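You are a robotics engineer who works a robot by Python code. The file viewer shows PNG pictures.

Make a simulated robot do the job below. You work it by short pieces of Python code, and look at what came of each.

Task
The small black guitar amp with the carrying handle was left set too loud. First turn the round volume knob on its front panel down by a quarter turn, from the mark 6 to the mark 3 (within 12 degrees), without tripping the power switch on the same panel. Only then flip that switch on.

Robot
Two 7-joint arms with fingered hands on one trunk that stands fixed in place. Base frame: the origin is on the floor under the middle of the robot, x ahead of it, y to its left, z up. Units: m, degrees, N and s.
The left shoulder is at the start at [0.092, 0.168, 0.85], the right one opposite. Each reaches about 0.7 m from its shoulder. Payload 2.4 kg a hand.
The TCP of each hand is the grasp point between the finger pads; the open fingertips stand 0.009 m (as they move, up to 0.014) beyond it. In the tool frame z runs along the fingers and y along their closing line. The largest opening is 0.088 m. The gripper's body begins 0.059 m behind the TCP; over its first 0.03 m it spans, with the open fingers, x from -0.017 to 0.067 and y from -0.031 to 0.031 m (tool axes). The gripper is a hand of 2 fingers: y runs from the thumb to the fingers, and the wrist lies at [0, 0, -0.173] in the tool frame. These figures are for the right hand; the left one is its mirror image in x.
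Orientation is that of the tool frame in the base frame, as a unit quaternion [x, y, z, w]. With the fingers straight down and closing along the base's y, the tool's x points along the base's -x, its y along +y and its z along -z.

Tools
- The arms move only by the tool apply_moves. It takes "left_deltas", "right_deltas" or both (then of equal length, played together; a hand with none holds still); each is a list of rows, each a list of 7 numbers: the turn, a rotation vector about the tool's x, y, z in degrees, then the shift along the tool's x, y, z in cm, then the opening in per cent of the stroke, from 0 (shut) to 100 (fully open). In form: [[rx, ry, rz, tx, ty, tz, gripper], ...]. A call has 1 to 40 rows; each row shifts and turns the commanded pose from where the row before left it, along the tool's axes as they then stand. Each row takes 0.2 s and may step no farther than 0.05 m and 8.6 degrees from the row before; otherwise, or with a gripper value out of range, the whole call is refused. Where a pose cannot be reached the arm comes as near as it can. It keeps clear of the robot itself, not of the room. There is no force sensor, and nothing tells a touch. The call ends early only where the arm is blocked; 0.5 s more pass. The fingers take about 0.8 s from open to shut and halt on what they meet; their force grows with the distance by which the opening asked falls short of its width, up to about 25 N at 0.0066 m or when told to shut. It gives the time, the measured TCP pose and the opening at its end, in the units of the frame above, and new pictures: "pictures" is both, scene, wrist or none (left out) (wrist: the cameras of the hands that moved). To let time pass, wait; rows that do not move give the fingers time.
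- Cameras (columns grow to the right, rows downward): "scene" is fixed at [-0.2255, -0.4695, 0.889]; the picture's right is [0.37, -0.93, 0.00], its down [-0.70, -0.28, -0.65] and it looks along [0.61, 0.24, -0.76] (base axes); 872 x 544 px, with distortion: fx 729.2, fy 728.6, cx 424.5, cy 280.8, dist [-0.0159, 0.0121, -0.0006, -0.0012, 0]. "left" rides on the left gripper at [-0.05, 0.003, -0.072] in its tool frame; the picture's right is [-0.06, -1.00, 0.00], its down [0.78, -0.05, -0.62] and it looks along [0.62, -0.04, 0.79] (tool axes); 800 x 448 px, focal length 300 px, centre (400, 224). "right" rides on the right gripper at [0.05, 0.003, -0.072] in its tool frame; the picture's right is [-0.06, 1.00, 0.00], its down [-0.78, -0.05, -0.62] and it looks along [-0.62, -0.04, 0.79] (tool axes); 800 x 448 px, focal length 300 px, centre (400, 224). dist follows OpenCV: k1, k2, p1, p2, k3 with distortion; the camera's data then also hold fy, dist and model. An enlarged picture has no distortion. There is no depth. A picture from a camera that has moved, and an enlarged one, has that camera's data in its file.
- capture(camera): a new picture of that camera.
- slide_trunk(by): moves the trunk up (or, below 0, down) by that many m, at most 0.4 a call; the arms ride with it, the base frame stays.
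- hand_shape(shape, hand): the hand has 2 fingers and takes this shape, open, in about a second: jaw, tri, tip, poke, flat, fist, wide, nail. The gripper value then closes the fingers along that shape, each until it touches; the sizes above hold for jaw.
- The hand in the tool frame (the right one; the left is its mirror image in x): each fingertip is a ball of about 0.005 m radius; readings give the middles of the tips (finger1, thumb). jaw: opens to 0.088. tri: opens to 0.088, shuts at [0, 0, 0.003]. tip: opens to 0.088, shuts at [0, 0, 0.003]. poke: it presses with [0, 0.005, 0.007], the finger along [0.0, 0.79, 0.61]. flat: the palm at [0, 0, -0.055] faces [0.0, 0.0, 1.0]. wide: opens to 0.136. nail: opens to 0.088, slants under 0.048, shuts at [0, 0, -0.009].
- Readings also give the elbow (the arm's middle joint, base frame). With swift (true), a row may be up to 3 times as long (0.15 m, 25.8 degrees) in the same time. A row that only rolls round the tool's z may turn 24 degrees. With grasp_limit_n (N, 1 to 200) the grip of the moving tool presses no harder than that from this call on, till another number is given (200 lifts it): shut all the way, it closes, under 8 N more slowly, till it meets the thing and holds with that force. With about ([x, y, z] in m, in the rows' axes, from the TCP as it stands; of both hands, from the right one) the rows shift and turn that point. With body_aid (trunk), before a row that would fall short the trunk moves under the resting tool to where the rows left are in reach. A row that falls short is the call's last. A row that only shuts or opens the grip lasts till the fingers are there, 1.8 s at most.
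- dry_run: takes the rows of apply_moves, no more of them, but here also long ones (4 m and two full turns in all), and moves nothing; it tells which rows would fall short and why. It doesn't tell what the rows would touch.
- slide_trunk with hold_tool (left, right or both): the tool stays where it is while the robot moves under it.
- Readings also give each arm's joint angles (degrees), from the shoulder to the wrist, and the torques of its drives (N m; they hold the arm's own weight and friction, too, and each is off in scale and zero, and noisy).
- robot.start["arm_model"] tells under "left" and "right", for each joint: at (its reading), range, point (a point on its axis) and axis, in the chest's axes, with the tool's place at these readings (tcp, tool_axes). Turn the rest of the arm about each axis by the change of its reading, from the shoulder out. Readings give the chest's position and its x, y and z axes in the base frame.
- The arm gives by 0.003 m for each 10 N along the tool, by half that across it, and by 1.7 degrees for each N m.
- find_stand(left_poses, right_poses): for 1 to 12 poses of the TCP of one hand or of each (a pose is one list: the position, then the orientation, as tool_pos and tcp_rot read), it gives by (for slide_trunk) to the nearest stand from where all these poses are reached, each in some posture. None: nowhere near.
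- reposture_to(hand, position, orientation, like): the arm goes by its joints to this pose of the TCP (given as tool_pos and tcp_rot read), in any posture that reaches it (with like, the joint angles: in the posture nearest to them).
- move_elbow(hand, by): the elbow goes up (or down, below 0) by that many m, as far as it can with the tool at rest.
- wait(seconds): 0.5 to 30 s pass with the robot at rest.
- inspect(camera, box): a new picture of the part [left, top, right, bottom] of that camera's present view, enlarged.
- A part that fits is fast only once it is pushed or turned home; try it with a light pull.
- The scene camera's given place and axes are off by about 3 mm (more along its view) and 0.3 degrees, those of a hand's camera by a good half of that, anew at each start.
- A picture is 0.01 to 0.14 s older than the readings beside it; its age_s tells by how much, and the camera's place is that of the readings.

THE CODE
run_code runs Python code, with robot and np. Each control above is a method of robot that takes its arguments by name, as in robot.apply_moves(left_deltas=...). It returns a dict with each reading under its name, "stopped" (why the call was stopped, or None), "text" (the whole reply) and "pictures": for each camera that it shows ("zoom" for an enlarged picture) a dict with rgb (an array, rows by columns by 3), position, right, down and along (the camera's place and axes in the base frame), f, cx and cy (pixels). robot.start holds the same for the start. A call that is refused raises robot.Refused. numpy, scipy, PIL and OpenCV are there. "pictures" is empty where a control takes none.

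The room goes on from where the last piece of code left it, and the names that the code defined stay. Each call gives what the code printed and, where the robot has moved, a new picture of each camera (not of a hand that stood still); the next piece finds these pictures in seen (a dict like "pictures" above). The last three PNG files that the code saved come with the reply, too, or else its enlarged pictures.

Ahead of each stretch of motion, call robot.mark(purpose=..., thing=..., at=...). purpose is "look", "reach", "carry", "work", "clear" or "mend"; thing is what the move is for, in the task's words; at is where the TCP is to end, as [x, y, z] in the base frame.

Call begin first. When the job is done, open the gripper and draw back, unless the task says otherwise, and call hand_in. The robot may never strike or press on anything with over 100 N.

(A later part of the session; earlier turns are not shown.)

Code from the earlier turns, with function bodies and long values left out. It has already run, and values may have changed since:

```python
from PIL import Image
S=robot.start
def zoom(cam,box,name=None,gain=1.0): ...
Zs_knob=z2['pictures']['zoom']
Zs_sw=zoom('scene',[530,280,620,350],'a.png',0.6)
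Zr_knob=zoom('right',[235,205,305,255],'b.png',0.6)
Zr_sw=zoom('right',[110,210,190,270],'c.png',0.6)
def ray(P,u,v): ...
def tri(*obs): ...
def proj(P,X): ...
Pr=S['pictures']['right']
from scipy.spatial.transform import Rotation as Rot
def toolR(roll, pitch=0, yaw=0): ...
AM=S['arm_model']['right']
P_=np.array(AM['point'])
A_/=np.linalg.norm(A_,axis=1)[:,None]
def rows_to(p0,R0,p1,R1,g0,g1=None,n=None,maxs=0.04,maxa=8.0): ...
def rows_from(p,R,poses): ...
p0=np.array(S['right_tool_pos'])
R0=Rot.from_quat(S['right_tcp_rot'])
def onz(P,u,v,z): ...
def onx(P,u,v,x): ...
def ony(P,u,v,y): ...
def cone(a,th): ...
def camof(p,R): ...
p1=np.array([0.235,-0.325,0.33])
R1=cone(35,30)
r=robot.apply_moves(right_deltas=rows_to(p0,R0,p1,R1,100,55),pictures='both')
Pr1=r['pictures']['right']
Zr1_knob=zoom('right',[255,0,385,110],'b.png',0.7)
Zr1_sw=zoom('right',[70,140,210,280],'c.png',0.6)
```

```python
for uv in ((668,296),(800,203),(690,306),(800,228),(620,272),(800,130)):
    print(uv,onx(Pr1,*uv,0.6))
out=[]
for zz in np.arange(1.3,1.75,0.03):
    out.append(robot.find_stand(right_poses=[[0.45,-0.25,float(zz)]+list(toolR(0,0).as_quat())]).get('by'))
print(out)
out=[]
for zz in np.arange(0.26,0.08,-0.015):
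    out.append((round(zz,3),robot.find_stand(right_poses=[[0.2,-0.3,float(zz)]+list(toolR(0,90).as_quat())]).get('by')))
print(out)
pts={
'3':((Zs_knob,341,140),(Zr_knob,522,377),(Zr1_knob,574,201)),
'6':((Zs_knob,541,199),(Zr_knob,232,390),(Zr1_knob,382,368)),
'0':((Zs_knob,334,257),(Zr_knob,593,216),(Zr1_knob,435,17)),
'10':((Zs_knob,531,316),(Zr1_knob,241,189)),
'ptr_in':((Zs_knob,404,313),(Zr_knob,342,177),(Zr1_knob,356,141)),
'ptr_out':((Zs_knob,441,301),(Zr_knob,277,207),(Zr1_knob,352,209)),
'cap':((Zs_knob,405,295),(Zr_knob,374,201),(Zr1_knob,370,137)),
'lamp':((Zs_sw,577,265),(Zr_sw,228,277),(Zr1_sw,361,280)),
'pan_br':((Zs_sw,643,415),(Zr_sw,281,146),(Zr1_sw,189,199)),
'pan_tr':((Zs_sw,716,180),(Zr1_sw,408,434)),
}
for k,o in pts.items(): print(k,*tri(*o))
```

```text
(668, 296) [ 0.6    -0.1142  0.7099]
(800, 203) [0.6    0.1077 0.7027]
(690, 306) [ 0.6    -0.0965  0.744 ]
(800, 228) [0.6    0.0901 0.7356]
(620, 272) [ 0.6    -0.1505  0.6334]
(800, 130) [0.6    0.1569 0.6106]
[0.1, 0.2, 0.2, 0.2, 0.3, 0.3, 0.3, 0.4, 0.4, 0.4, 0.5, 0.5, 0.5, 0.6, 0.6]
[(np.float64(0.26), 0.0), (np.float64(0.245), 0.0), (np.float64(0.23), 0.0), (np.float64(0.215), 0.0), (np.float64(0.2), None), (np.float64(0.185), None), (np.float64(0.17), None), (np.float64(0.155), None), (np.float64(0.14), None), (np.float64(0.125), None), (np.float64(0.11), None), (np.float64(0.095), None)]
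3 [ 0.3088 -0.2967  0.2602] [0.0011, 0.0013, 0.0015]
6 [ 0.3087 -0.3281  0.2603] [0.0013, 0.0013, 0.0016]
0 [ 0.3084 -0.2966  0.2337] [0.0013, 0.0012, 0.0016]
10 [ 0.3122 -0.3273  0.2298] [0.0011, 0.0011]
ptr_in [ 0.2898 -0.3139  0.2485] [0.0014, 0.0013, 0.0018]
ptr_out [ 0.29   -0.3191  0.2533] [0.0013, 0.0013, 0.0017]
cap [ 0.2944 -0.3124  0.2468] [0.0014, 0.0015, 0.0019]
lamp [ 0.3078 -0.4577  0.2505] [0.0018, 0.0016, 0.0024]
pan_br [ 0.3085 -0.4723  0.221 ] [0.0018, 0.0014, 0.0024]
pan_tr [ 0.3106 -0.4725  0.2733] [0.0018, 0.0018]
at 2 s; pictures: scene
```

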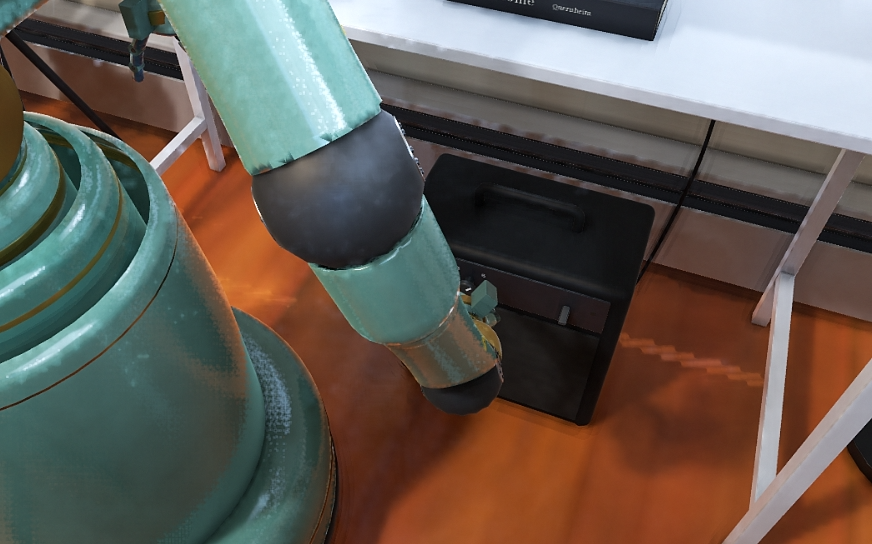

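```python
c=robot.capture(camera='right');print(c['text'])
Pc=c['pictures']['right']
def relcam(P,rd):
    R=Rot.from_quat(rd['right_tcp_rot']);p=np.array(rd['right_tool_pos'])
    return R.inv().apply(P['position']-p),R.inv().apply(P['right']),R.inv().apply(P['down']),R.inv().apply(P['along'])
print(relcam(Pr,S));print(relcam(Pr1,r));print(relcam(Pc,r));print(Pr1['position'],Pc['position'],Zr1_knob['position'],Pr1['age_s'])
print(r['right_tcp_rot'],r['right_tool_pos'])
Zf1=zoom('right',[255,165,345,255],'a.png',0.6)
Zf2=zoom('right',[450,155,540,245],'b.png',0.6)
from PIL import ImageDraw
for Z,n in ((Zf1,'a.png'),(Zf2,'b.png')):
    im=Image.open(n);d=ImageDraw.Draw(im)
    for t in r['right_fingertips']:
        X=np.array(r['right_tool_pos'])+Rot.from_quat(r['right_tcp_rot']).apply(t)
        u,v=proj(Z,X);rr=Z['f']*0.005/((X-Z['position'])@Z['along'])
        d.ellipse([u-rr,v-rr,u+rr,v+rr],outline=(255,255,0))
    im.save(n)
```

```text
taken
(array([ 0.0512,  0.0031, -0.0745]), array([-0.0616,  0.9981, -0.0016]), array([-0.7846, -0.0494, -0.618 ]), array([-0.6169, -0.0368,  0.7861]))
(array([ 0.0492,  0.0023, -0.0733]), array([-0.0621,  0.9981,  0.0021]), array([-0.7831, -0.0474, -0.6201]), array([-0.6188, -0.0401,  0.7845]))
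(array([ 0.049 ,  0.0019, -0.0736]), array([-0.062 ,  0.9981,  0.0031]), array([-0.7834, -0.0467, -0.6198]), array([-0.6185, -0.0409,  0.7846]))
[ 0.146  -0.3182  0.3255] [ 0.1458 -0.3187  0.3256] [ 0.1458 -0.3187  0.3256] 0.013
[0.15, 0.826, 0.264, 0.475] [0.2341, -0.3231, 0.3289]
at 2 s; pictures: a.png, b.png
```

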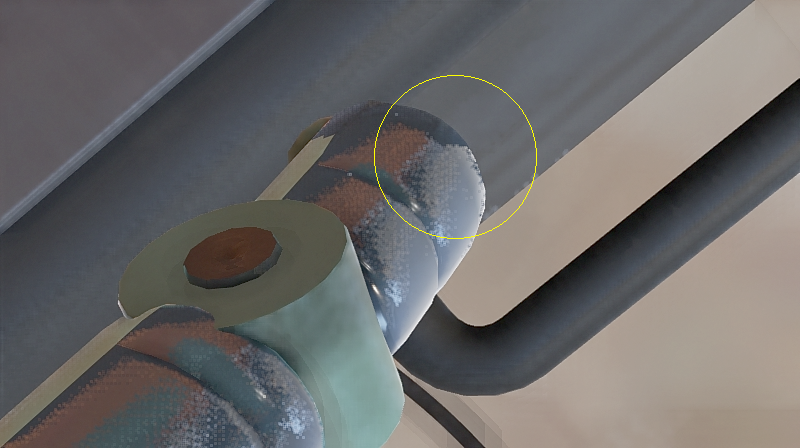

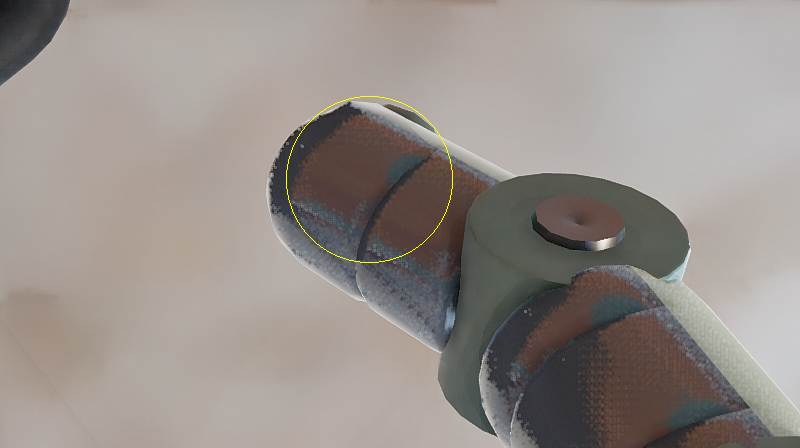

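```python
from scipy.optimize import least_squares
def viewid(P): return tuple(np.round(P['position'],4))
def BA(pts,verbose=True):
    views=[]
    for o in pts.values():
        for P,u,v in o:
            if viewid(P) not in views: views.append(viewid(P))
    names=list(pts);X0=np.array([tri(*pts[k])[0] for k in names])
    def adj(P,x):
        i=views.index(viewid(P));e=x[6+6*i:12+6*i].copy()
        if i>0: e=e+x[:6]
        M=np.array([P['right'],P['down'],P['along']]).T
        M2=M@Rot.from_rotvec(e[3:]).as_matrix()
        return dict(P,position=P['position']+M@e[:3],right=M2[:,0],down=M2[:,1],along=M2[:,2])
    nv=6+6*len(views)
    def f(x):
        res=list(x[:3]/0.0012)+list(x[3:6]/np.radians(0.15))
        for i in range(len(views)):
            e=x[6+6*i:12+6*i]
            res+=list(e[:3]/(0.003 if i==0 else 0.0008))+list(e[3:]/np.radians(0.3 if i==0 else 0.15))
        X=x[nv:].reshape(-1,3)
        for k,Xk in zip(names,X):
            for P,u,v in pts[k]:
                res+=list((proj(adj(P,x),Xk)-[u,v])/3.0)
        return np.array(res)
    s=least_squares(f,np.r_[np.zeros(nv),X0.ravel()],x_scale=1e-3)
    X=dict(zip(names,s.x[nv:].reshape(-1,3)))
    if verbose:
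        print('cost',s.cost);print(s.x[:nv].reshape(-1,6))
        for k in names: print(k,X[k])
    return X,(lambda P:adj(P,s.x))
X,adj=BA(pts)
G=X['cap'].copy()
for Z in (Zs_knob,Zr_knob,Zr1_knob): print((G-Z['position'])@Z['along']/Z['f'])
for th in (42,45,48,52):
    Rg=cone(9,th);pg=G-Rg.apply([0,0,0.002]);pp=pg-Rg.apply([0,0,0.03])
    poses=[(pp,Rg,50),(pg,Rg,50)]+[(G-cone(a,th).apply([0,0,0.002]),cone(a,th),0) for a in np.linspace(9,-36,7)[1:]]
    print(th,robot.dry_run(right_deltas=rows_from(p1,R1,poses))['text'])
```

```text
cost 2.9953951896753317
[[ 0.0006 -0.      0.001   0.0007  0.0017 -0.0002]
 [-0.0002  0.0006 -0.0008 -0.0006  0.0001  0.0033]
 [ 0.0001 -0.0003  0.0002  0.0009  0.0009  0.0005]
 [ 0.0002  0.0003  0.0002 -0.0002  0.0008 -0.0007]]
3 [ 0.3087 -0.296   0.26  ]
6 [ 0.3087 -0.3274  0.26  ]
0 [ 0.3085 -0.2959  0.2333]
10 [ 0.3087 -0.3275  0.2329]
ptr_in [ 0.29   -0.3133  0.248 ]
ptr_out [ 0.29   -0.3184  0.2529]
cap [ 0.2946 -0.3118  0.2464]
lamp [ 0.3082 -0.4572  0.2497]
pan_br [ 0.3093 -0.4719  0.2199]
pan_tr [ 0.3101 -0.4721  0.2737]
0.00014816171478135835
0.00010776167510856237
0.00011372829776845915
42 every row is in reach
right fingertips at the last pose, as now bent (base frame): [[0.295, -0.289, 0.229], [0.294, -0.335, 0.263]]
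45 every row is in reach
right fingertips at the last pose, as now bent (base frame): [[0.295, -0.289, 0.229], [0.294, -0.335, 0.263]]
48 every row is in reach
right fingertips at the last pose, as now bent (base frame): [[0.295, -0.289, 0.229], [0.294, -0.335, 0.263]]
52 every row is in reach
right fingertips at the last pose, as now bent (base frame): [[0.295, -0.289, 0.229], [0.294, -0.335, 0.263]]
at 2 s; pictures: scene
```

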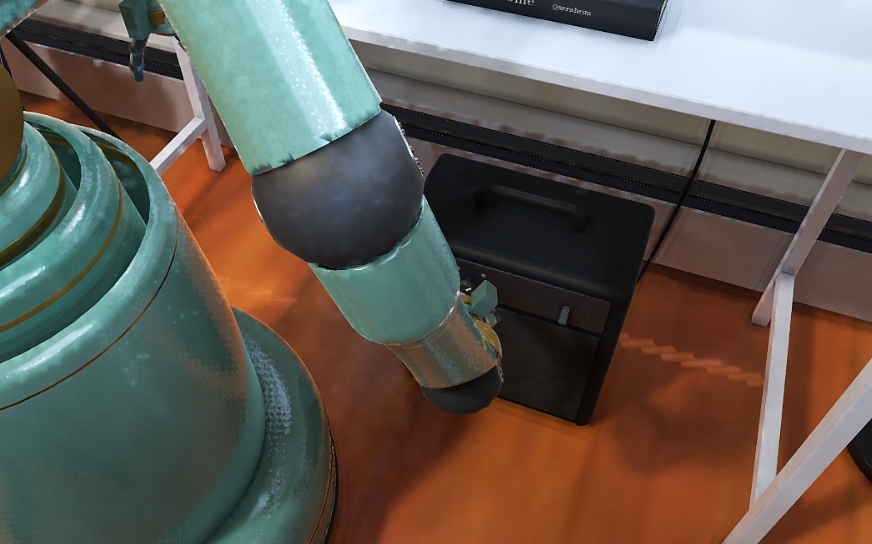

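```python
Sh=np.array([0.092,-0.168,0.85])
def wrist(p,R): return p-R.apply([0,0,0.173])
for th in (45,50,55,60,65):
    Rg=cone(31,th);pg=G-Rg.apply([0,0,0.002]);pp=pg-Rg.apply([0,0,0.03])
    aa=np.linspace(31,-59,13)
    poses=[(pp,Rg,50),(pg,Rg,50)]+[(G-cone(a,th).apply([0,0,0.002]),cone(a,th),0) for a in aa[1:]]
    print(th,[round(float(np.linalg.norm(wrist(p,R)-Sh)),3) for p,R,g in poses])
    print(robot.dry_run(right_deltas=rows_from(p1,R1,poses))['text'].split('\n')[0])
```

```text
45 [0.53, 0.545, 0.533, 0.522, 0.514, 0.508, 0.504, 0.503, 0.505, 0.509, 0.515, 0.524, 0.535, 0.547]
right hand would fall short: row 1, 2, 3, 13, 14 (row 1: the arm is stretched; short by 0.008 m and 2.0 degrees; the last pose is in reach with the trunk moved by -0.05 m; with body_aid the robot looks for a place from which the rows are in reach)
50 [0.525, 0.541, 0.527, 0.516, 0.507, 0.5, 0.496, 0.495, 0.496, 0.501, 0.508, 0.518, 0.529, 0.543]
right hand would fall short: row 2, 3, 14 (row 2: the arm is stretched; short by 0.032 m and 0.0 degrees; the last pose is in reach with the trunk moved by -0.05 m; with body_aid the robot looks for a place from which the rows are in reach)
55 [0.521, 0.538, 0.523, 0.511, 0.501, 0.494, 0.489, 0.488, 0.49, 0.495, 0.502, 0.513, 0.525, 0.54]
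right hand would fall short: row 2, 14 (row 2: the arm is stretched; short by 0.023 m and 0.0 degrees; the last pose is in reach with the trunk moved by -0.05 m; with body_aid the robot looks for a place from which the rows are in reach)
60 [0.519, 0.536, 0.52, 0.507, 0.497, 0.489, 0.484, 0.483, 0.485, 0.49, 0.498, 0.509, 0.523, 0.538]
right hand would fall short: row 2, 14 (row 2: the arm is stretched; short by 0.021 m and 0.0 degrees; the last pose is in reach with the trunk moved by -0.05 m; with body_aid the robot looks for a place from which the rows are in reach)
65 [0.518, 0.535, 0.519, 0.505, 0.494, 0.486, 0.481, 0.48, 0.482, 0.487, 0.496, 0.507, 0.521, 0.538]
right hand would fall short: row 2, 14 (row 2: the arm is stretched; short by 0.018 m and 0.0 degrees; the last pose is in reach with the trunk moved by -0.05 m; with body_aid the robot looks for a place from which the rows are in reach)
at 2 s; pictures: scene
```

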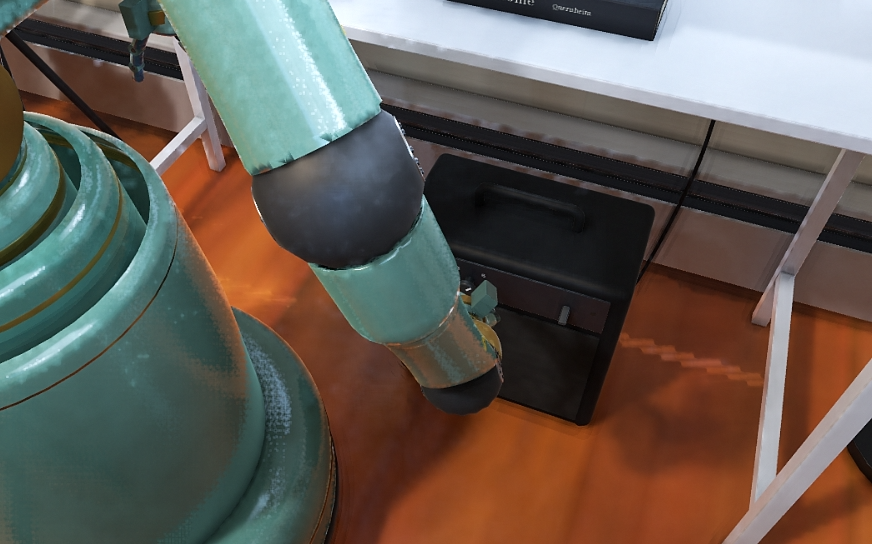

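```python
TH=50
Rg=cone(9,TH);pg=G-Rg.apply([0,0,0.002]);pp=pg-Rg.apply([0,0,0.025])
robot.mark(purpose='reach',thing='volume knob',at=list(pg))
r2=robot.apply_moves(right_deltas=rows_to(p1,R1,pp,Rg,55,55,n=6),pictures='both')
cur=(pp,Rg)
print(r2['text']);print(pp,Rg.as_quat())
```

```text
time_s: 4.1
left_tool_pos: [0.2468, -0.022, 0.4786]
left_tcp_rot: [0.0, 1.0, 0.001, -0.001]
left_width: 0.088
left_shape: jaw
left_fingertips: [[-0.0003, 0.0489, 0.003], [0.0003, -0.0495, 0.003]]
left_joint angles: [9.1, -0.2, -46.7, 118.5, -6.4, -113.2, 133.9]
left_joint torques: [1.24, -2.63, -0.55, 2.91, -0.02, -0.04, 0.0]
left_elbow: [0.0759, 0.147, 0.5798]
right_tool_pos: [0.2773, -0.3158, 0.2653]
right_tcp_rot: [0.027, 0.937, 0.074, 0.34]
right_width: 0.048
right_shape: jaw
right_fingertips: [[-0.0002, 0.0291, 0.0029], [-0.0002, -0.0299, 0.0026]]
right_joint angles: [1.5, 34.8, -27.8, 54.8, 3.9, 12.3, -45.3]
right_joint torques: [-0.54, 3.93, 1.11, 0.6, -0.07, 0.16, 0.01]
right_elbow: [0.0547, -0.3092, 0.6194]
right joints allow a turn about the tool's z of: [260.0, -170.0]
trunk travel left (down, up): [-0.084, 0.766]
chest position: [0.0749, -0.0011, 0.855]
chest axes: [[0.9559, 0.0004, -0.2938], [0.0, 1.0, 0.0013], [0.2938, -0.0013, 0.9559]]
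[ 0.2772 -0.315   0.2668] [0.0268 0.9368 0.0737 0.341 ]
at 4 s; pictures: scene, right
```

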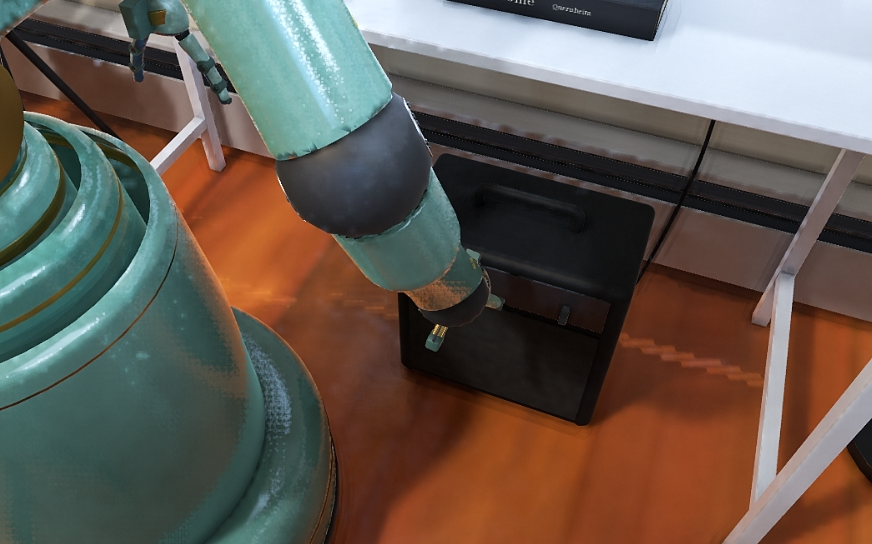

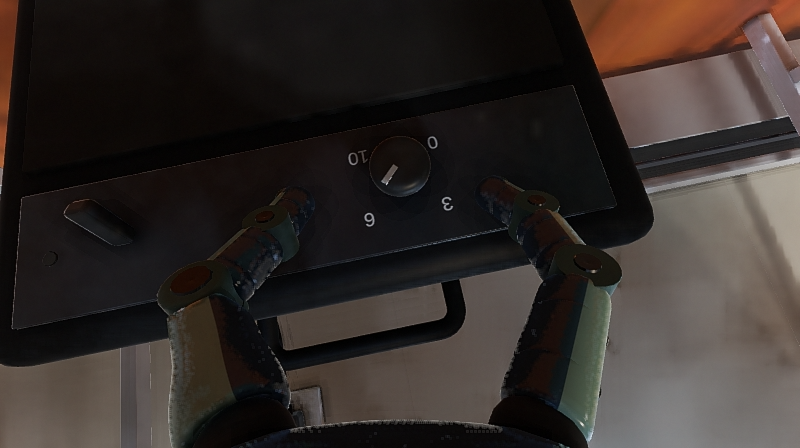

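```python
Zr2_knob=zoom('right',[335,115,465,235],'a.png',0.55)
Zr2_f=zoom('right',[260,120,540,270],'b.png',0.5)
Zr2_sw=zoom('right',[0,180,170,340],'c.png',0.5)
def overlay(Z,n,rd,extra=()):
    im=Image.open(n);d=ImageDraw.Draw(im)
    L=[(np.array(rd['right_tool_pos'])+Rot.from_quat(rd['right_tcp_rot']).apply(t),0.005) for t in rd['right_fingertips']]+list(extra)
    for X_,rad in L:
        u,v=proj(Z,X_);rr=Z['f']*rad/((X_-Z['position'])@Z['along'])
        d.ellipse([u-rr,v-rr,u+rr,v+rr],outline=(255,255,0))
    im.save(n)
overlay(Zr2_f,'b.png',r2,[(G,0.011)])
print(relcam(Zr2_f,r2))
```

```text
(array([ 0.0497,  0.0038, -0.0734]), array([-0.0597,  0.9982,  0.0008]), array([-0.7839, -0.0464, -0.6192]), array([-0.618 , -0.0377,  0.7853]))
at 4 s; pictures: a.png, c.png, b.png
```

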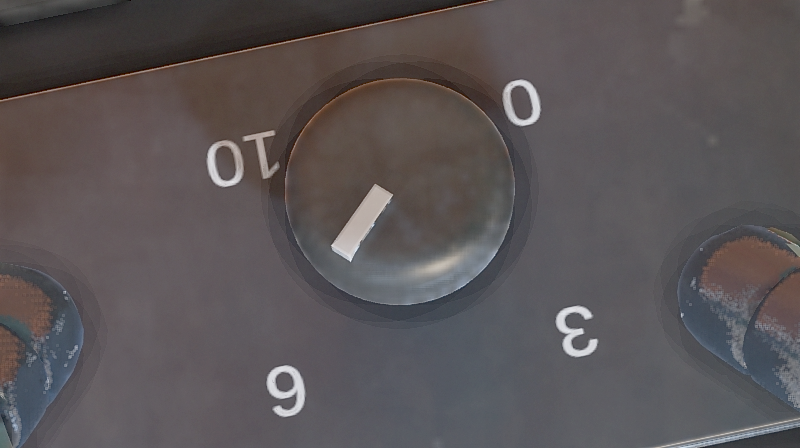

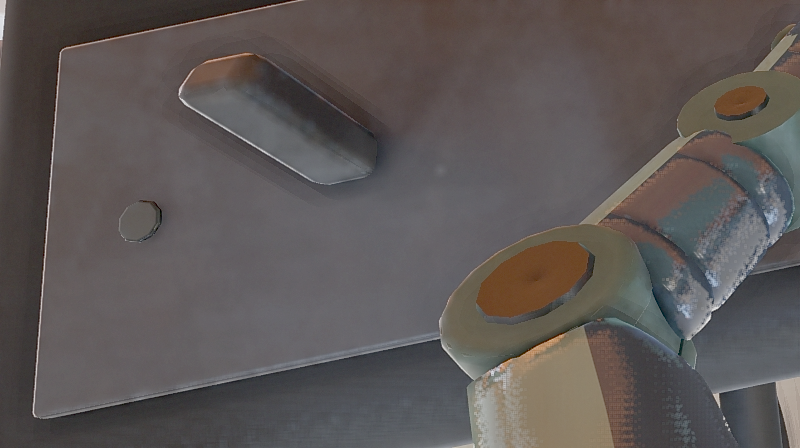

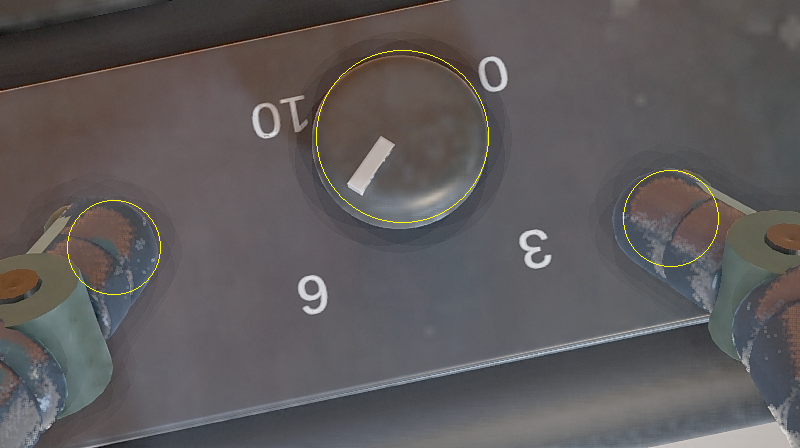

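```python
add={'3':(Zr2_knob,577,331),'6':(Zr2_knob,286,391),'0':(Zr2_knob,521,103),'10':(Zr2_knob,243,159),'ptr_in':(Zr2_knob,384,190),'ptr_out':(Zr2_knob,342,252),'cap':(Zr2_knob,400,191),'lamp':(Zr2_sw,139,221),'pan_br':(Zr2_sw,61,49),'pan_tr':(Zr2_sw,34,415)}
pts2={k:tuple(v)+(add[k],) for k,v in pts.items()}
X,adj=BA(pts2)
G2=X['cap']
A=adj(Zr2_knob);M=np.array([A['right'],A['down'],A['along']])
gc=M@(G2-A['position']);print('knob in cam',gc,'diam',229*gc[2]/Zr2_knob['f'])
M0=np.array([Zr2_knob['right'],Zr2_knob['down'],Zr2_knob['along']])
Gn=Zr2_knob['position']+M0.T@gc
Rm=Rot.from_quat(r2['right_tcp_rot']);pm=np.array(r2['right_tool_pos'])
print('via nominal cam',Gn,'tool',Rm.inv().apply(Gn-pm),'BA',G2,Rm.inv().apply(G2-pm))
def ang(v): return np.degrees(np.arctan2(-v[1],v[2]))
ctr=(X['3']+X['6']+X['0']+X['10'])/4
print('ctr',ctr,'ptr',ang(X['ptr_out']-X['ptr_in']),{k:ang(X[k]-ctr) for k in ('0','3','6','10')})
```

```text
cost 4.2080770275019495
[[ 0.0007 -0.0001  0.001   0.0006  0.0019 -0.0003]
 [-0.0004  0.0006 -0.0004 -0.0003 -0.0001  0.0035]
 [ 0.     -0.0002  0.0002  0.0006  0.0006  0.0004]
 [ 0.0005  0.0005  0.     -0.0008  0.0008 -0.0006]
 [-0.0002 -0.0003  0.0002  0.0007  0.0005 -0.0001]]
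3 [ 0.3084 -0.2957  0.2605]
6 [ 0.3084 -0.3271  0.2605]
0 [ 0.3083 -0.2957  0.2337]
10 [ 0.3082 -0.3272  0.2336]
ptr_in [ 0.2898 -0.313   0.2485]
ptr_out [ 0.2897 -0.318   0.2535]
cap [ 0.2942 -0.3115  0.2469]
lamp [ 0.308  -0.4567  0.2501]
pan_br [ 0.309  -0.4714  0.2204]
pan_tr [ 0.3094 -0.4716  0.2745]
knob in cam [-0.     -0.0208  0.1077] diam 0.021987352691590332
via nominal cam [ 0.2932 -0.3123  0.2475] tool [-0.0006  0.0006  0.0241] BA [ 0.2942 -0.3115  0.2469] [-0.0009  0.0014  0.0253]
ctr [ 0.3083 -0.3114  0.2471] ptr 44.70256847754708 {'0': np.float64(-130.3378810592547), '3': np.float64(-49.522402360445476), '6': np.float64(49.413181480263944), '10': np.float64(130.5215531217555)}
at 4 s; pictures: none, as the robot has not moved
```

```python
def go(poses,pictures='both',**kw):
    global cur
    rows=rows_from(cur[0],cur[1],poses)
    r=robot.apply_moves(right_deltas=rows,pictures=pictures,**kw)
    cur=(np.array(poses[-1][0]),poses[-1][1])
    print('stopped',r['stopped'])
    print({k:r[k] for k in r if k.startswith('right') or k in('time_s','chest position')})
    print('cmd',cur[0],'err',np.array(r['right_tool_pos'])-cur[0],np.degrees((cur[1].inv()*Rot.from_quat(r['right_tcp_rot'])).as_rotvec()))
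    return r
def line(p,R,q,Q,g0,g1,n):
    rv=(R.inv()*Q).as_rotvec();p=np.array(p);q=np.array(q)
    return [(p+(q-p)*(i+1)/n,R*Rot.from_rotvec(rv*(i+1)/n),g0+(g1-g0)*(i+1)/n) for i in range(n)]
pg=pp+Rg.apply([-0.0007,0.0012,0.0226])
r3=go(line(pp,Rg,pg,Rg,55,40,3)+[(pg,Rg,40)])
Z=zoom('right',[300,140,500,260],'b.png',0.5)
overlay(Z,'b.png',r3,[(Gn,0.011)])
Zr3=Z
```

```text
stopped None
{'time_s': 5.5, 'right_tool_pos': [0.2916, -0.31, 0.2504], 'right_tcp_rot': [0.027, 0.937, 0.074, 0.34], 'right_width': 0.0341, 'right_shape': 'jaw', 'right_fingertips': [[0.0003, 0.0224, 0.0041], [-0.0006, -0.022, 0.0027]], 'right_joint angles': [8.5, 31.2, -31.3, 44.1, 2.7, 16.1, -44.4], 'right_joint torques': [0.13, 4.43, 1.08, 0.58, 0.0, 0.11, 0.0], 'right_elbow': [0.0808, -0.2956, 0.6087], "right joints allow a turn about the tool's z of": [250.0, -160.0], 'chest position': [0.0749, -0.001, 0.855]}
cmd [ 0.2923 -0.3112  0.2503] err [-0.0007  0.0012  0.0001] [-0.0181  0.1111  0.0359]
at 6 s; pictures: scene, right, b.png
```

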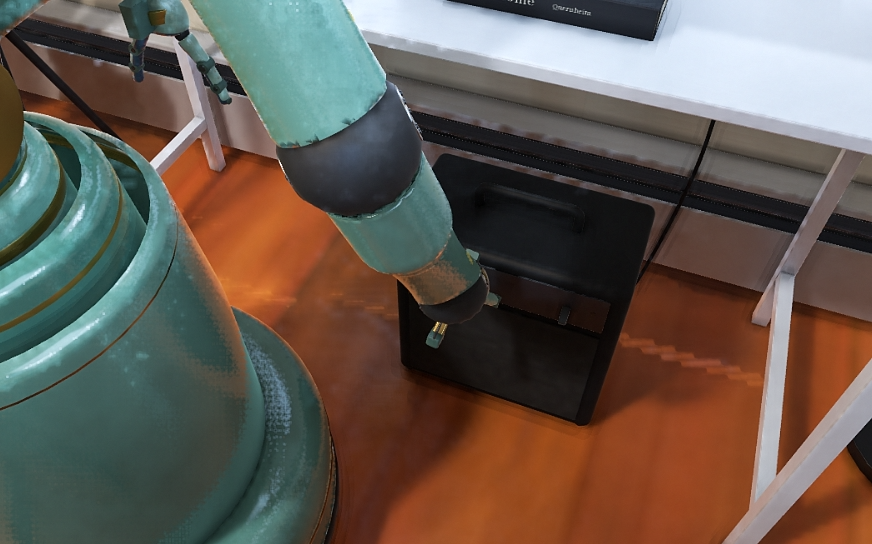

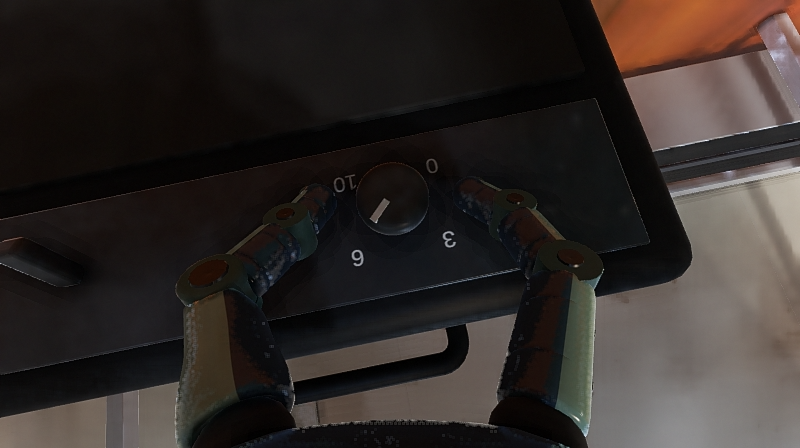

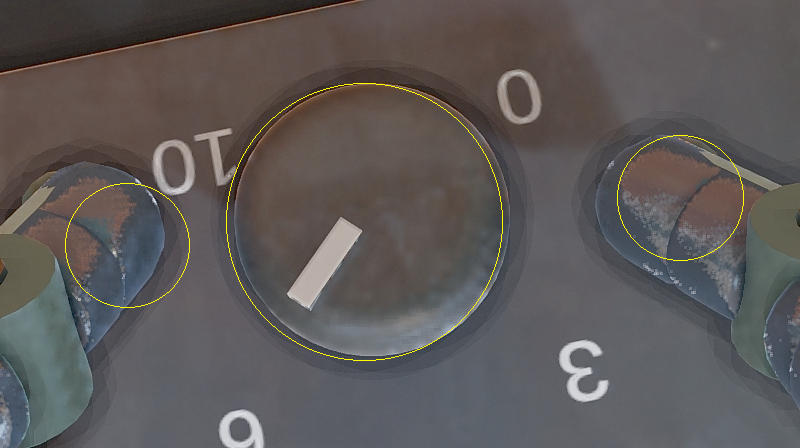

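```python
r4=go([(pg,Rg,0)],grasp_limit_n=15)
Z=zoom('right',[300,140,500,260],'b.png',0.5)
Zr4=Z
```

```text
stopped None
{'time_s': 7.0, 'right_tool_pos': [0.2914, -0.3091, 0.2501], 'right_tcp_rot': [0.028, 0.937, 0.073, 0.34], 'right_width': 0.0152, 'right_shape': 'jaw', 'right_fingertips': [[0.0006, 0.0115, 0.0035], [-0.0004, -0.013, 0.0036]], 'right_joint angles': [8.0, 31.4, -31.0, 44.8, 2.8, 15.6, -44.5], 'right_joint torques': [1.86, 3.57, 1.37, 1.84, 0.04, 0.61, 0.0], 'right_elbow': [0.0754, -0.2946, 0.6116], "right joints allow a turn about the tool's z of": [250.0, -160.0], 'chest position': [0.0749, -0.0011, 0.8549]}
cmd [ 0.2923 -0.3112  0.2503] err [-0.0009  0.0021 -0.0002] [0.1283 0.0996 0.1042]
at 7 s; pictures: scene, right, b.png
```

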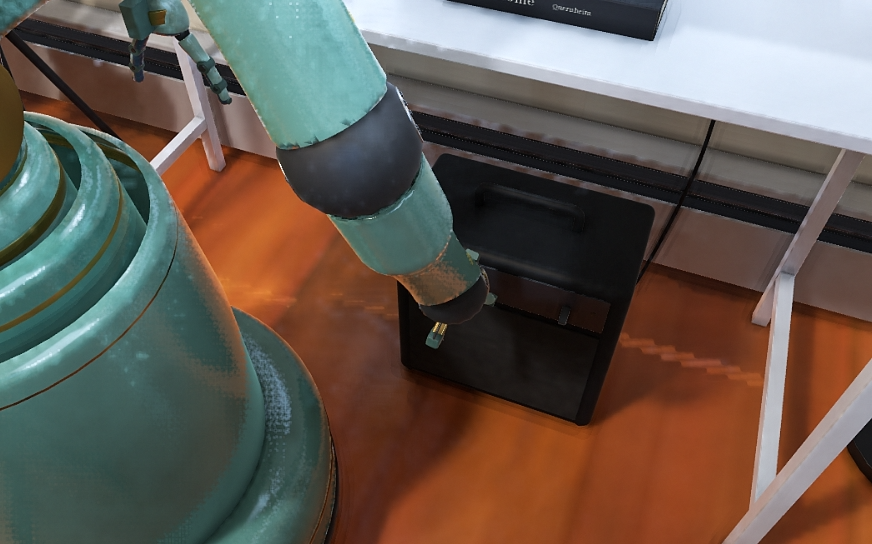

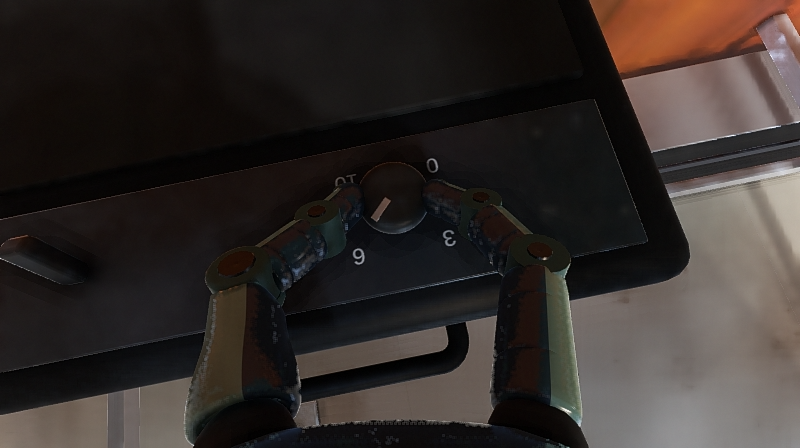

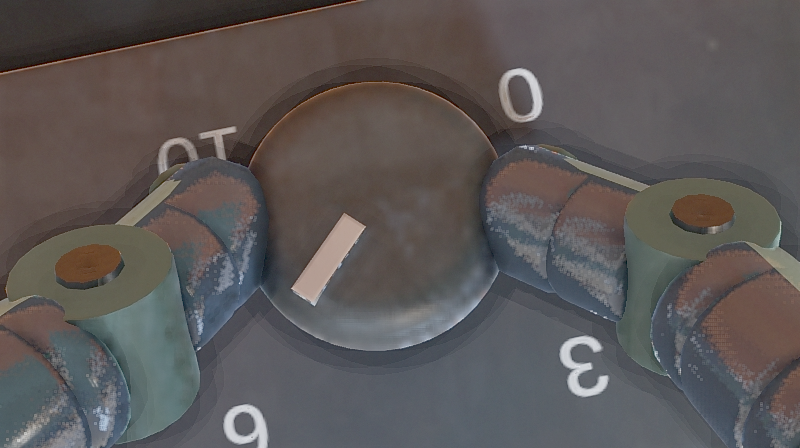

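```python
def FK(rd):
    q=np.radians(np.array(rd['right_joint angles'])-np.array(AM['at']))
    Cx=np.array(rd['chest axes']).T;cp=np.array(rd['chest position'])
    R=Rot.identity();t=np.zeros(3);ax=[];pt=[]
    for i in range(7):
        a=R.apply(A_[i]);p=R.apply(P_[i])+t
        ax.append(Cx@a);pt.append(Cx@p+cp)
        Q=Rot.from_rotvec(a*q[i]);R=Q*R;t=Q.apply(t-p)+p
    tcp=Cx@(R.apply(AM['tcp'])+t)+cp
    J=np.array([np.cross(a,tcp-p) for a,p in zip(ax,pt)])
    return tcp,J
def force(ra,rb):
    tcp,J=FK(rb);dt=np.array(rb['right_joint torques'])-np.array(ra['right_joint torques'])
    w=1/np.array([.3,.3,.15,.15,.04,.04,.04])
    F=np.linalg.lstsq(J*w[:,None],dt*w,rcond=None)[0]
    return F,dt-J@F
for rd in (S,r,r2,r3,r4): print(FK(rd)[0],rd['right_tool_pos'])
print(force(r3,r4))
print(Zr3['position'],Zr4['position'],Zr4['f'])
Z=zoom('right',[345,155,445,245],'b.png',0.45)
```

```text
[ 0.1704 -0.1777  0.3993] [0.1724, -0.1785, 0.3987]
[ 0.2322 -0.3236  0.3305] [0.2341, -0.3231, 0.3289]
[ 0.2763 -0.3138  0.2669] [0.2773, -0.3158, 0.2653]
[ 0.2906 -0.3095  0.2511] [0.2916, -0.31, 0.2504]
[ 0.2889 -0.3104  0.2513] [0.2914, -0.3091, 0.2501]
(array([2.7681, 1.5434, 0.7237]), array([-0.068 , -0.1584,  0.0511, -0.0252,  0.013 ,  0.0026,  0.0001]))
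[ 0.2075 -0.3104  0.2738] [ 0.2051 -0.3109  0.2761] 1121.8
at 7 s; pictures: b.png
```

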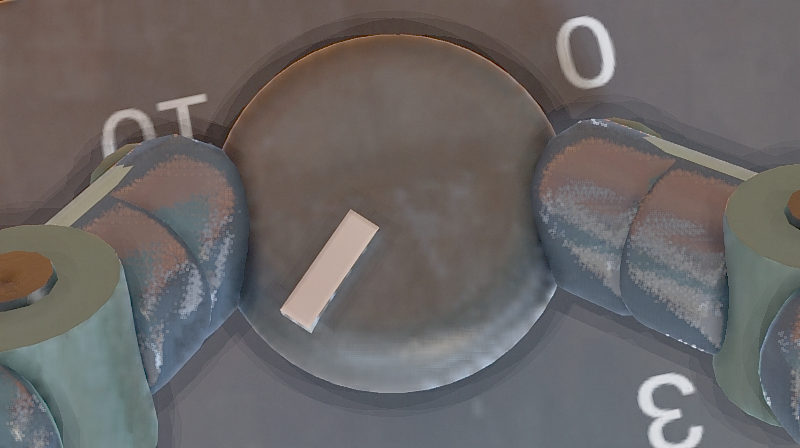

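```python
Cc=pg+Rg.apply([0,-0.0002,0.003])
def turn(p,R,C,angs,g):
    out=[]
    for a in angs:
        Q=Rot.from_euler('x',a,degrees=True);out.append((C+Q.apply(p-C),Q*R,g))
    return out
poses=turn(pg,Rg,Cc,[-4,-11,-19,-27,-35,-42,-47,-47],0)
print(robot.dry_run(right_deltas=rows_from(*cur,poses))['text'])
robot.mark(purpose='work',thing='volume knob',at=list(poses[-1][0]))
r5=go(poses)
Zr5=zoom('right',[300,115,500,285],'b.png',0.5)
print(force(r3,r5))
```

```text
every row is in reach
right fingertips at the last pose, as now bent (base frame): [[0.293, -0.301, 0.241], [0.293, -0.32, 0.256]]
stopped None
{'time_s': 9.6, 'right_tool_pos': [0.2876, -0.3077, 0.2499], 'right_tcp_rot': [-0.11, 0.89, -0.304, 0.321], 'right_width': 0.0141, 'right_shape': 'jaw', 'right_fingertips': [[0.0006, 0.0115, 0.0035], [-0.0004, -0.0112, 0.0028]], 'right_joint angles': [5.8, 7.0, 0.6, 43.3, 65.3, 26.3, -173.3], 'right_joint torques': [3.19, 1.85, 0.75, 2.08, -0.31, 0.63, -0.05], 'right_elbow': [0.0668, -0.202, 0.5787], "right joints allow a turn about the tool's z of": [350.0, 0.0], 'chest position': [0.0749, -0.0005, 0.8547]}
cmd [ 0.2923 -0.3095  0.2497] err [-0.0047  0.0018  0.0002] [-0.23    0.3214  0.1448]
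(array([0.336 , 3.2835, 7.5511]), array([ 1.3839, -1.8326,  0.3086, -0.3584,  0.0797,  0.0581, -0.0498]))
at 10 s; pictures: scene, right, b.png
```

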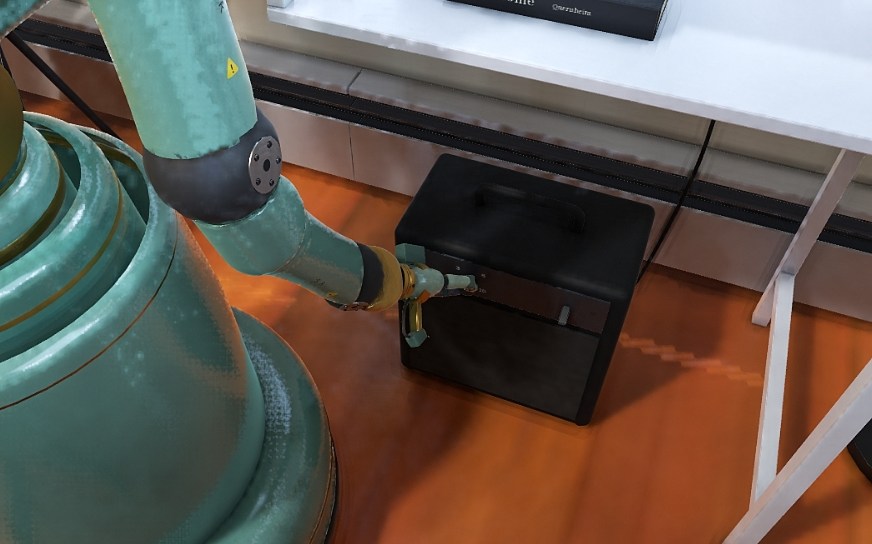

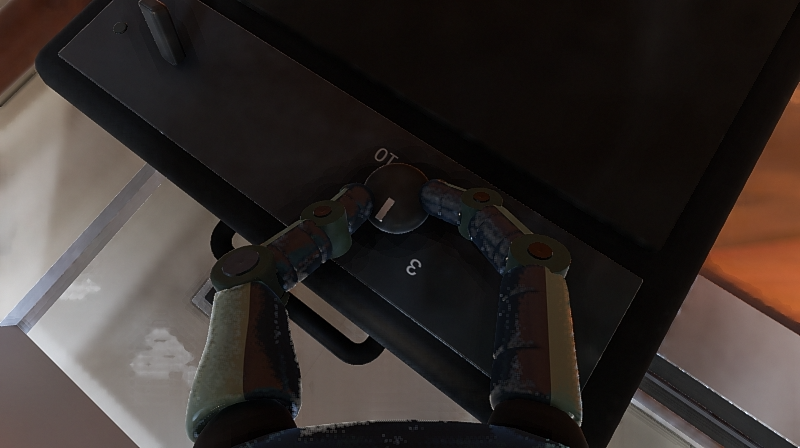

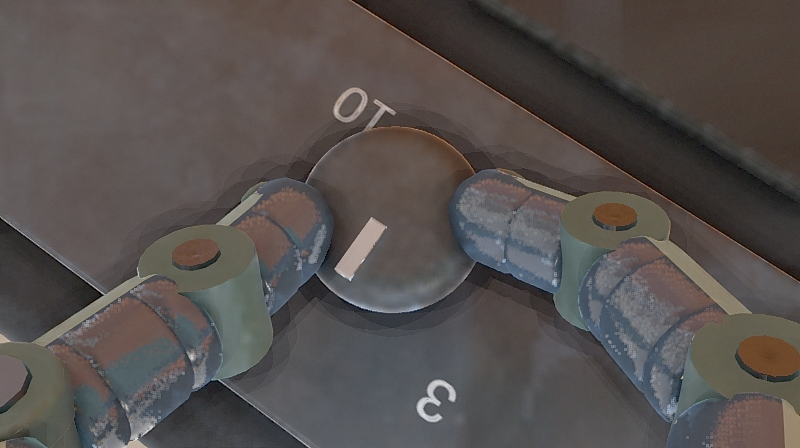

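```python
def ptr(Z,a,b,x=0.2898):
    return ang(onx(Z,*b,x)-onx(Z,*a,x))
print('now',ptr(Zr5,(379,222),(343,274)),'edge',ang(onx(Zr5,352,0,0.308)-onx(Zr5,800,298,0.308)))
Z=Zr4;print('before',ptr(Z,(356,220),(304,297)),'edge',ang(onx(Z,0,73,0.308)-onx(Z,360,0,0.308)))
print(onx(Zr5,393,219,0.2935),onx(Zr4,374,216,0.2935),onx(Zr3,372,220,0.2935))
deep=np.array([0.0025,0,0])
pe,Re=cur
back=turn(pe,Re,Cc,[0,0,6,14,22,30,38,44,47,47],45)
back=[(p+deep*min(1,max(0,(i-1)/6)),R,g) for i,(p,R,g) in enumerate(back)][1:]
print(robot.dry_run(right_deltas=rows_from(*cur,back))['text'])
```

```text
now -1.864985241337706 edge 91.50281716857053
before 44.120020258894 edge 90.10728734230872
[ 0.2935 -0.3113  0.2499] [ 0.2935 -0.3121  0.2487] [ 0.2935 -0.3117  0.2474]
every row is in reach
right fingertips at the last pose, as now bent (base frame): [[0.296, -0.298, 0.25], [0.296, -0.321, 0.247]]
at 10 s; pictures: scene
```

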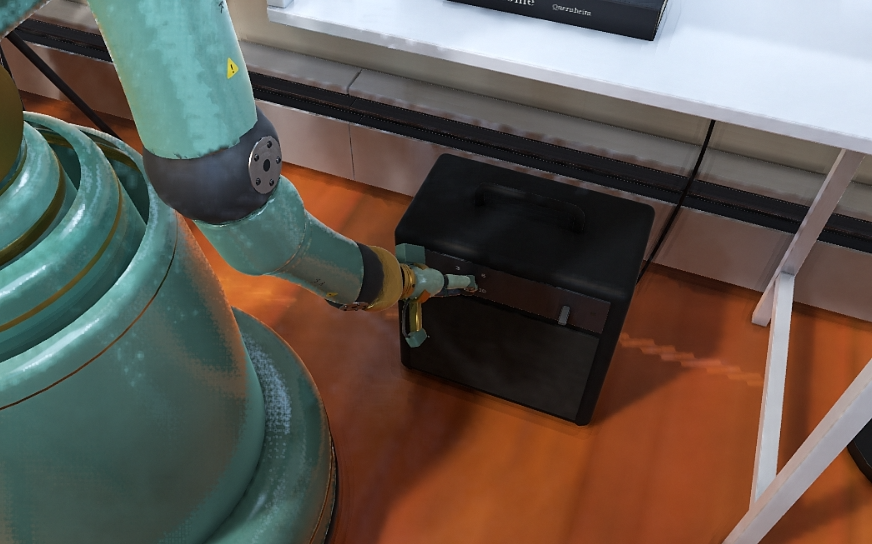

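```python
deep=np.array([0.003,0,0])
back=turn(pe,Re,Cc,[0,6,14,22,30,38,44,47,47],45)
back=[(p+deep*min(1,i/7),R,g) for i,(p,R,g) in enumerate(back)]
robot.mark(purpose='reach',thing='volume knob',at=list(back[-1][0]))
r6=go(back)
Zr6=zoom('right',[300,140,500,260],'b.png',0.5)
overlay(Zr6,'b.png',r6,[(Gn,0.011)])
```

```text
stopped None
{'time_s': 12.6, 'right_tool_pos': [0.2942, -0.3108, 0.2503], 'right_tcp_rot': [0.026, 0.937, 0.073, 0.339], 'right_width': 0.0395, 'right_shape': 'jaw', 'right_fingertips': [[-0.0001, 0.0248, 0.0032], [0.0004, -0.0256, 0.0036]], 'right_joint angles': [18.6, 38.5, -65.0, 44.1, 59.1, 21.8, -74.5], 'right_joint torques': [0.69, 4.38, 1.25, 0.19, 0.02, 0.06, -0.04], 'right_elbow': [0.1128, -0.32, 0.6259], "right joints allow a turn about the tool's z of": [250.0, -160.0], 'chest position': [0.075, -0.001, 0.855]}
cmd [ 0.2953 -0.3112  0.2503] err [-0.0011  0.0004 -0.    ] [ 0.0533  0.2239 -0.1021]
at 13 s; pictures: scene, right, b.png
```

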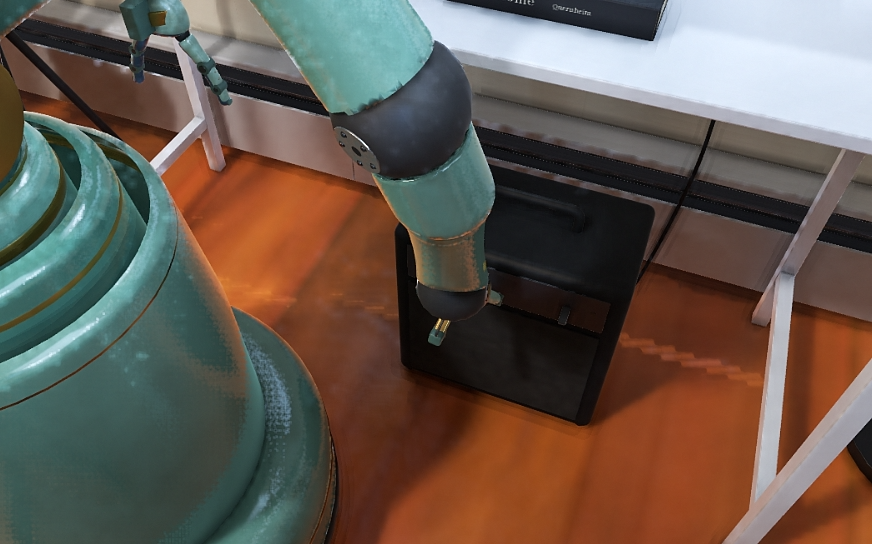

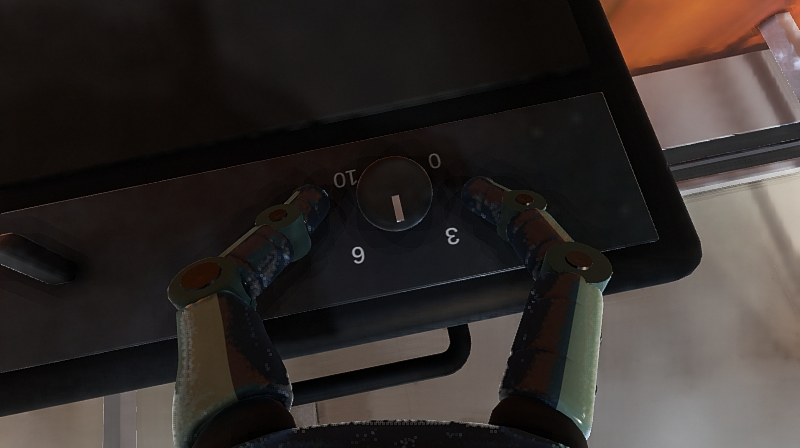

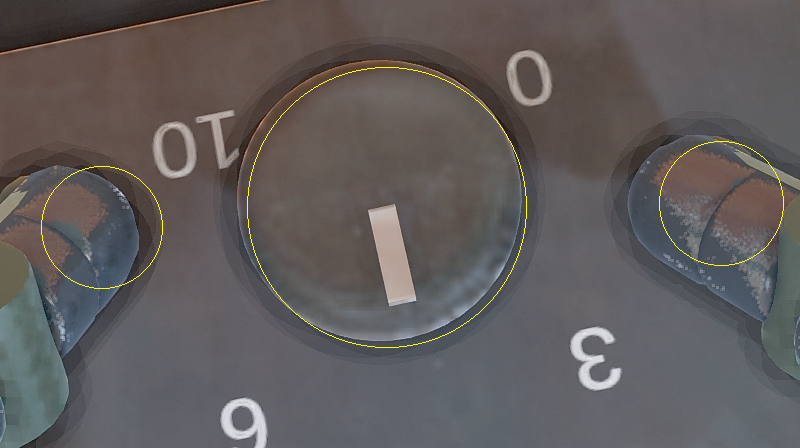

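```python
print('ptr',ptr(Zr6,(382,208),(402,300)),'edge',ang(onx(Zr6,0,54,0.308)-onx(Zr6,262,0,0.308)))
pg2=cur[0]+np.array([0,0,-0.001]);Rg2=cur[1]
r7=go([(pg2,Rg2,35),(pg2,Rg2,0)],grasp_limit_n=15)
Zr7=zoom('right',[300,140,500,260],'b.png',0.5)
print(force(r6,r7))
```

```text
ptr -0.8162242424624556 edge 89.92584075904897
stopped None
{'time_s': 14.4, 'right_tool_pos': [0.298, -0.3098, 0.2499], 'right_tcp_rot': [0.028, 0.936, 0.075, 0.342], 'right_width': 0.0147, 'right_shape': 'jaw', 'right_fingertips': [[-0.0003, 0.0099, 0.0024], [-0.0003, -0.0079, 0.0007]], 'right_joint angles': [19.0, 38.2, -65.4, 43.5, 58.8, 22.3, -73.7], 'right_joint torques': [-2.59, 5.49, -0.6, -1.56, -0.02, -0.72, 0.01], 'right_elbow': [0.11, -0.3152, 0.6217], "right joints allow a turn about the tool's z of": [250.0, -160.0], 'chest position': [0.0751, 0.0, 0.8552]}
cmd [ 0.2953 -0.3112  0.2493] err [0.0027 0.0014 0.0006] [-0.101  -0.1481  0.1686]
(array([-7.1815, -1.6624,  1.3847]), array([ 0.7339, -0.1262, -0.4009, -0.3392, -0.0489,  0.0246,  0.0499]))
at 14 s; pictures: scene, right, b.png
```

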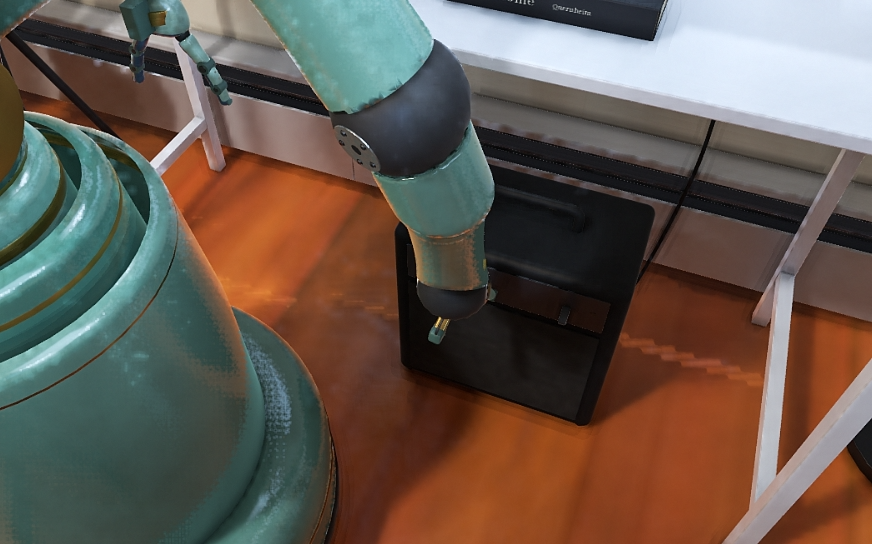

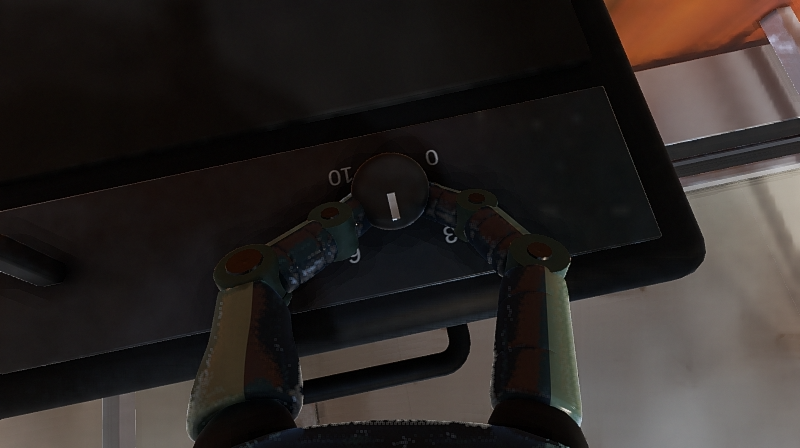

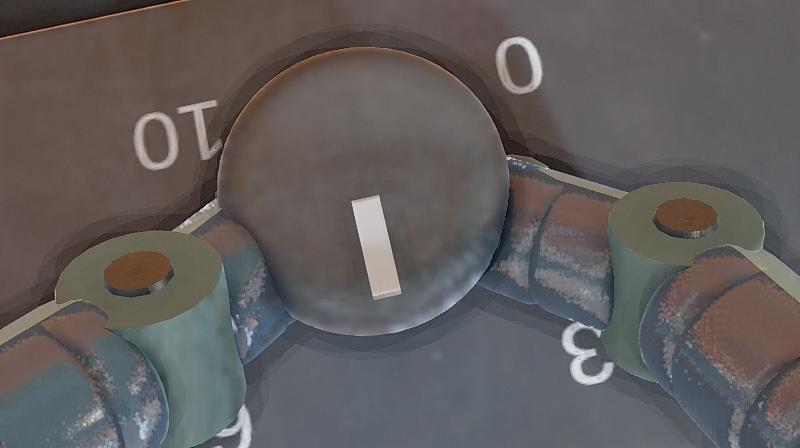

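```python
print(Cc,'ptr',ptr(Zr7,(365,198),(386,294)))
Cc2=np.array([0.295,-0.3113,0.2477])
poses=turn(pg2,Rg2,Cc2,[-4,-11,-19,-27,-34,-41,-45,-45],0)
poses=[(p+np.array([0.0007,0,0]),R,g) for p,R,g in poses]
d=robot.dry_run(right_deltas=rows_from(*cur,poses))['text'];print(d)
if d.startswith('every'):
    robot.mark(purpose='work',thing='volume knob',at=list(poses[-1][0]))
    r8=go(poses)
    Zr8=zoom('right',[300,115,500,285],'b.png',0.5)
```

```text
[ 0.2942 -0.311   0.248 ] ptr -0.6494333712101819
every row is in reach
right fingertips at the last pose, as now bent (base frame): [[0.296, -0.302, 0.242], [0.295, -0.316, 0.253]]
stopped None
{'time_s': 16.1, 'right_tool_pos': [0.2986, -0.307, 0.2517], 'right_tcp_rot': [-0.107, 0.894, -0.286, 0.327], 'right_width': 0.0083, 'right_shape': 'jaw', 'right_fingertips': [[-0.0004, 0.0067, 0.0022], [0.0004, -0.0037, 0.0009]], 'right_joint angles': [6.7, 4.6, 8.1, 44.0, 55.3, 21.0, -169.0], 'right_joint torques': [-5.98, 3.71, 3.25, -2.34, 0.51, 0.56, -0.1], 'right_elbow': [0.0726, -0.1957, 0.5806], "right joints allow a turn about the tool's z of": [350.0, 0.0], 'chest position': [0.0755, 0.0001, 0.8562]}
cmd [ 0.296  -0.3101  0.2488] err [0.0026 0.0031 0.0029] [-0.4868 -0.2617  0.09  ]
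at 16 s; pictures: scene, right, b.png
```

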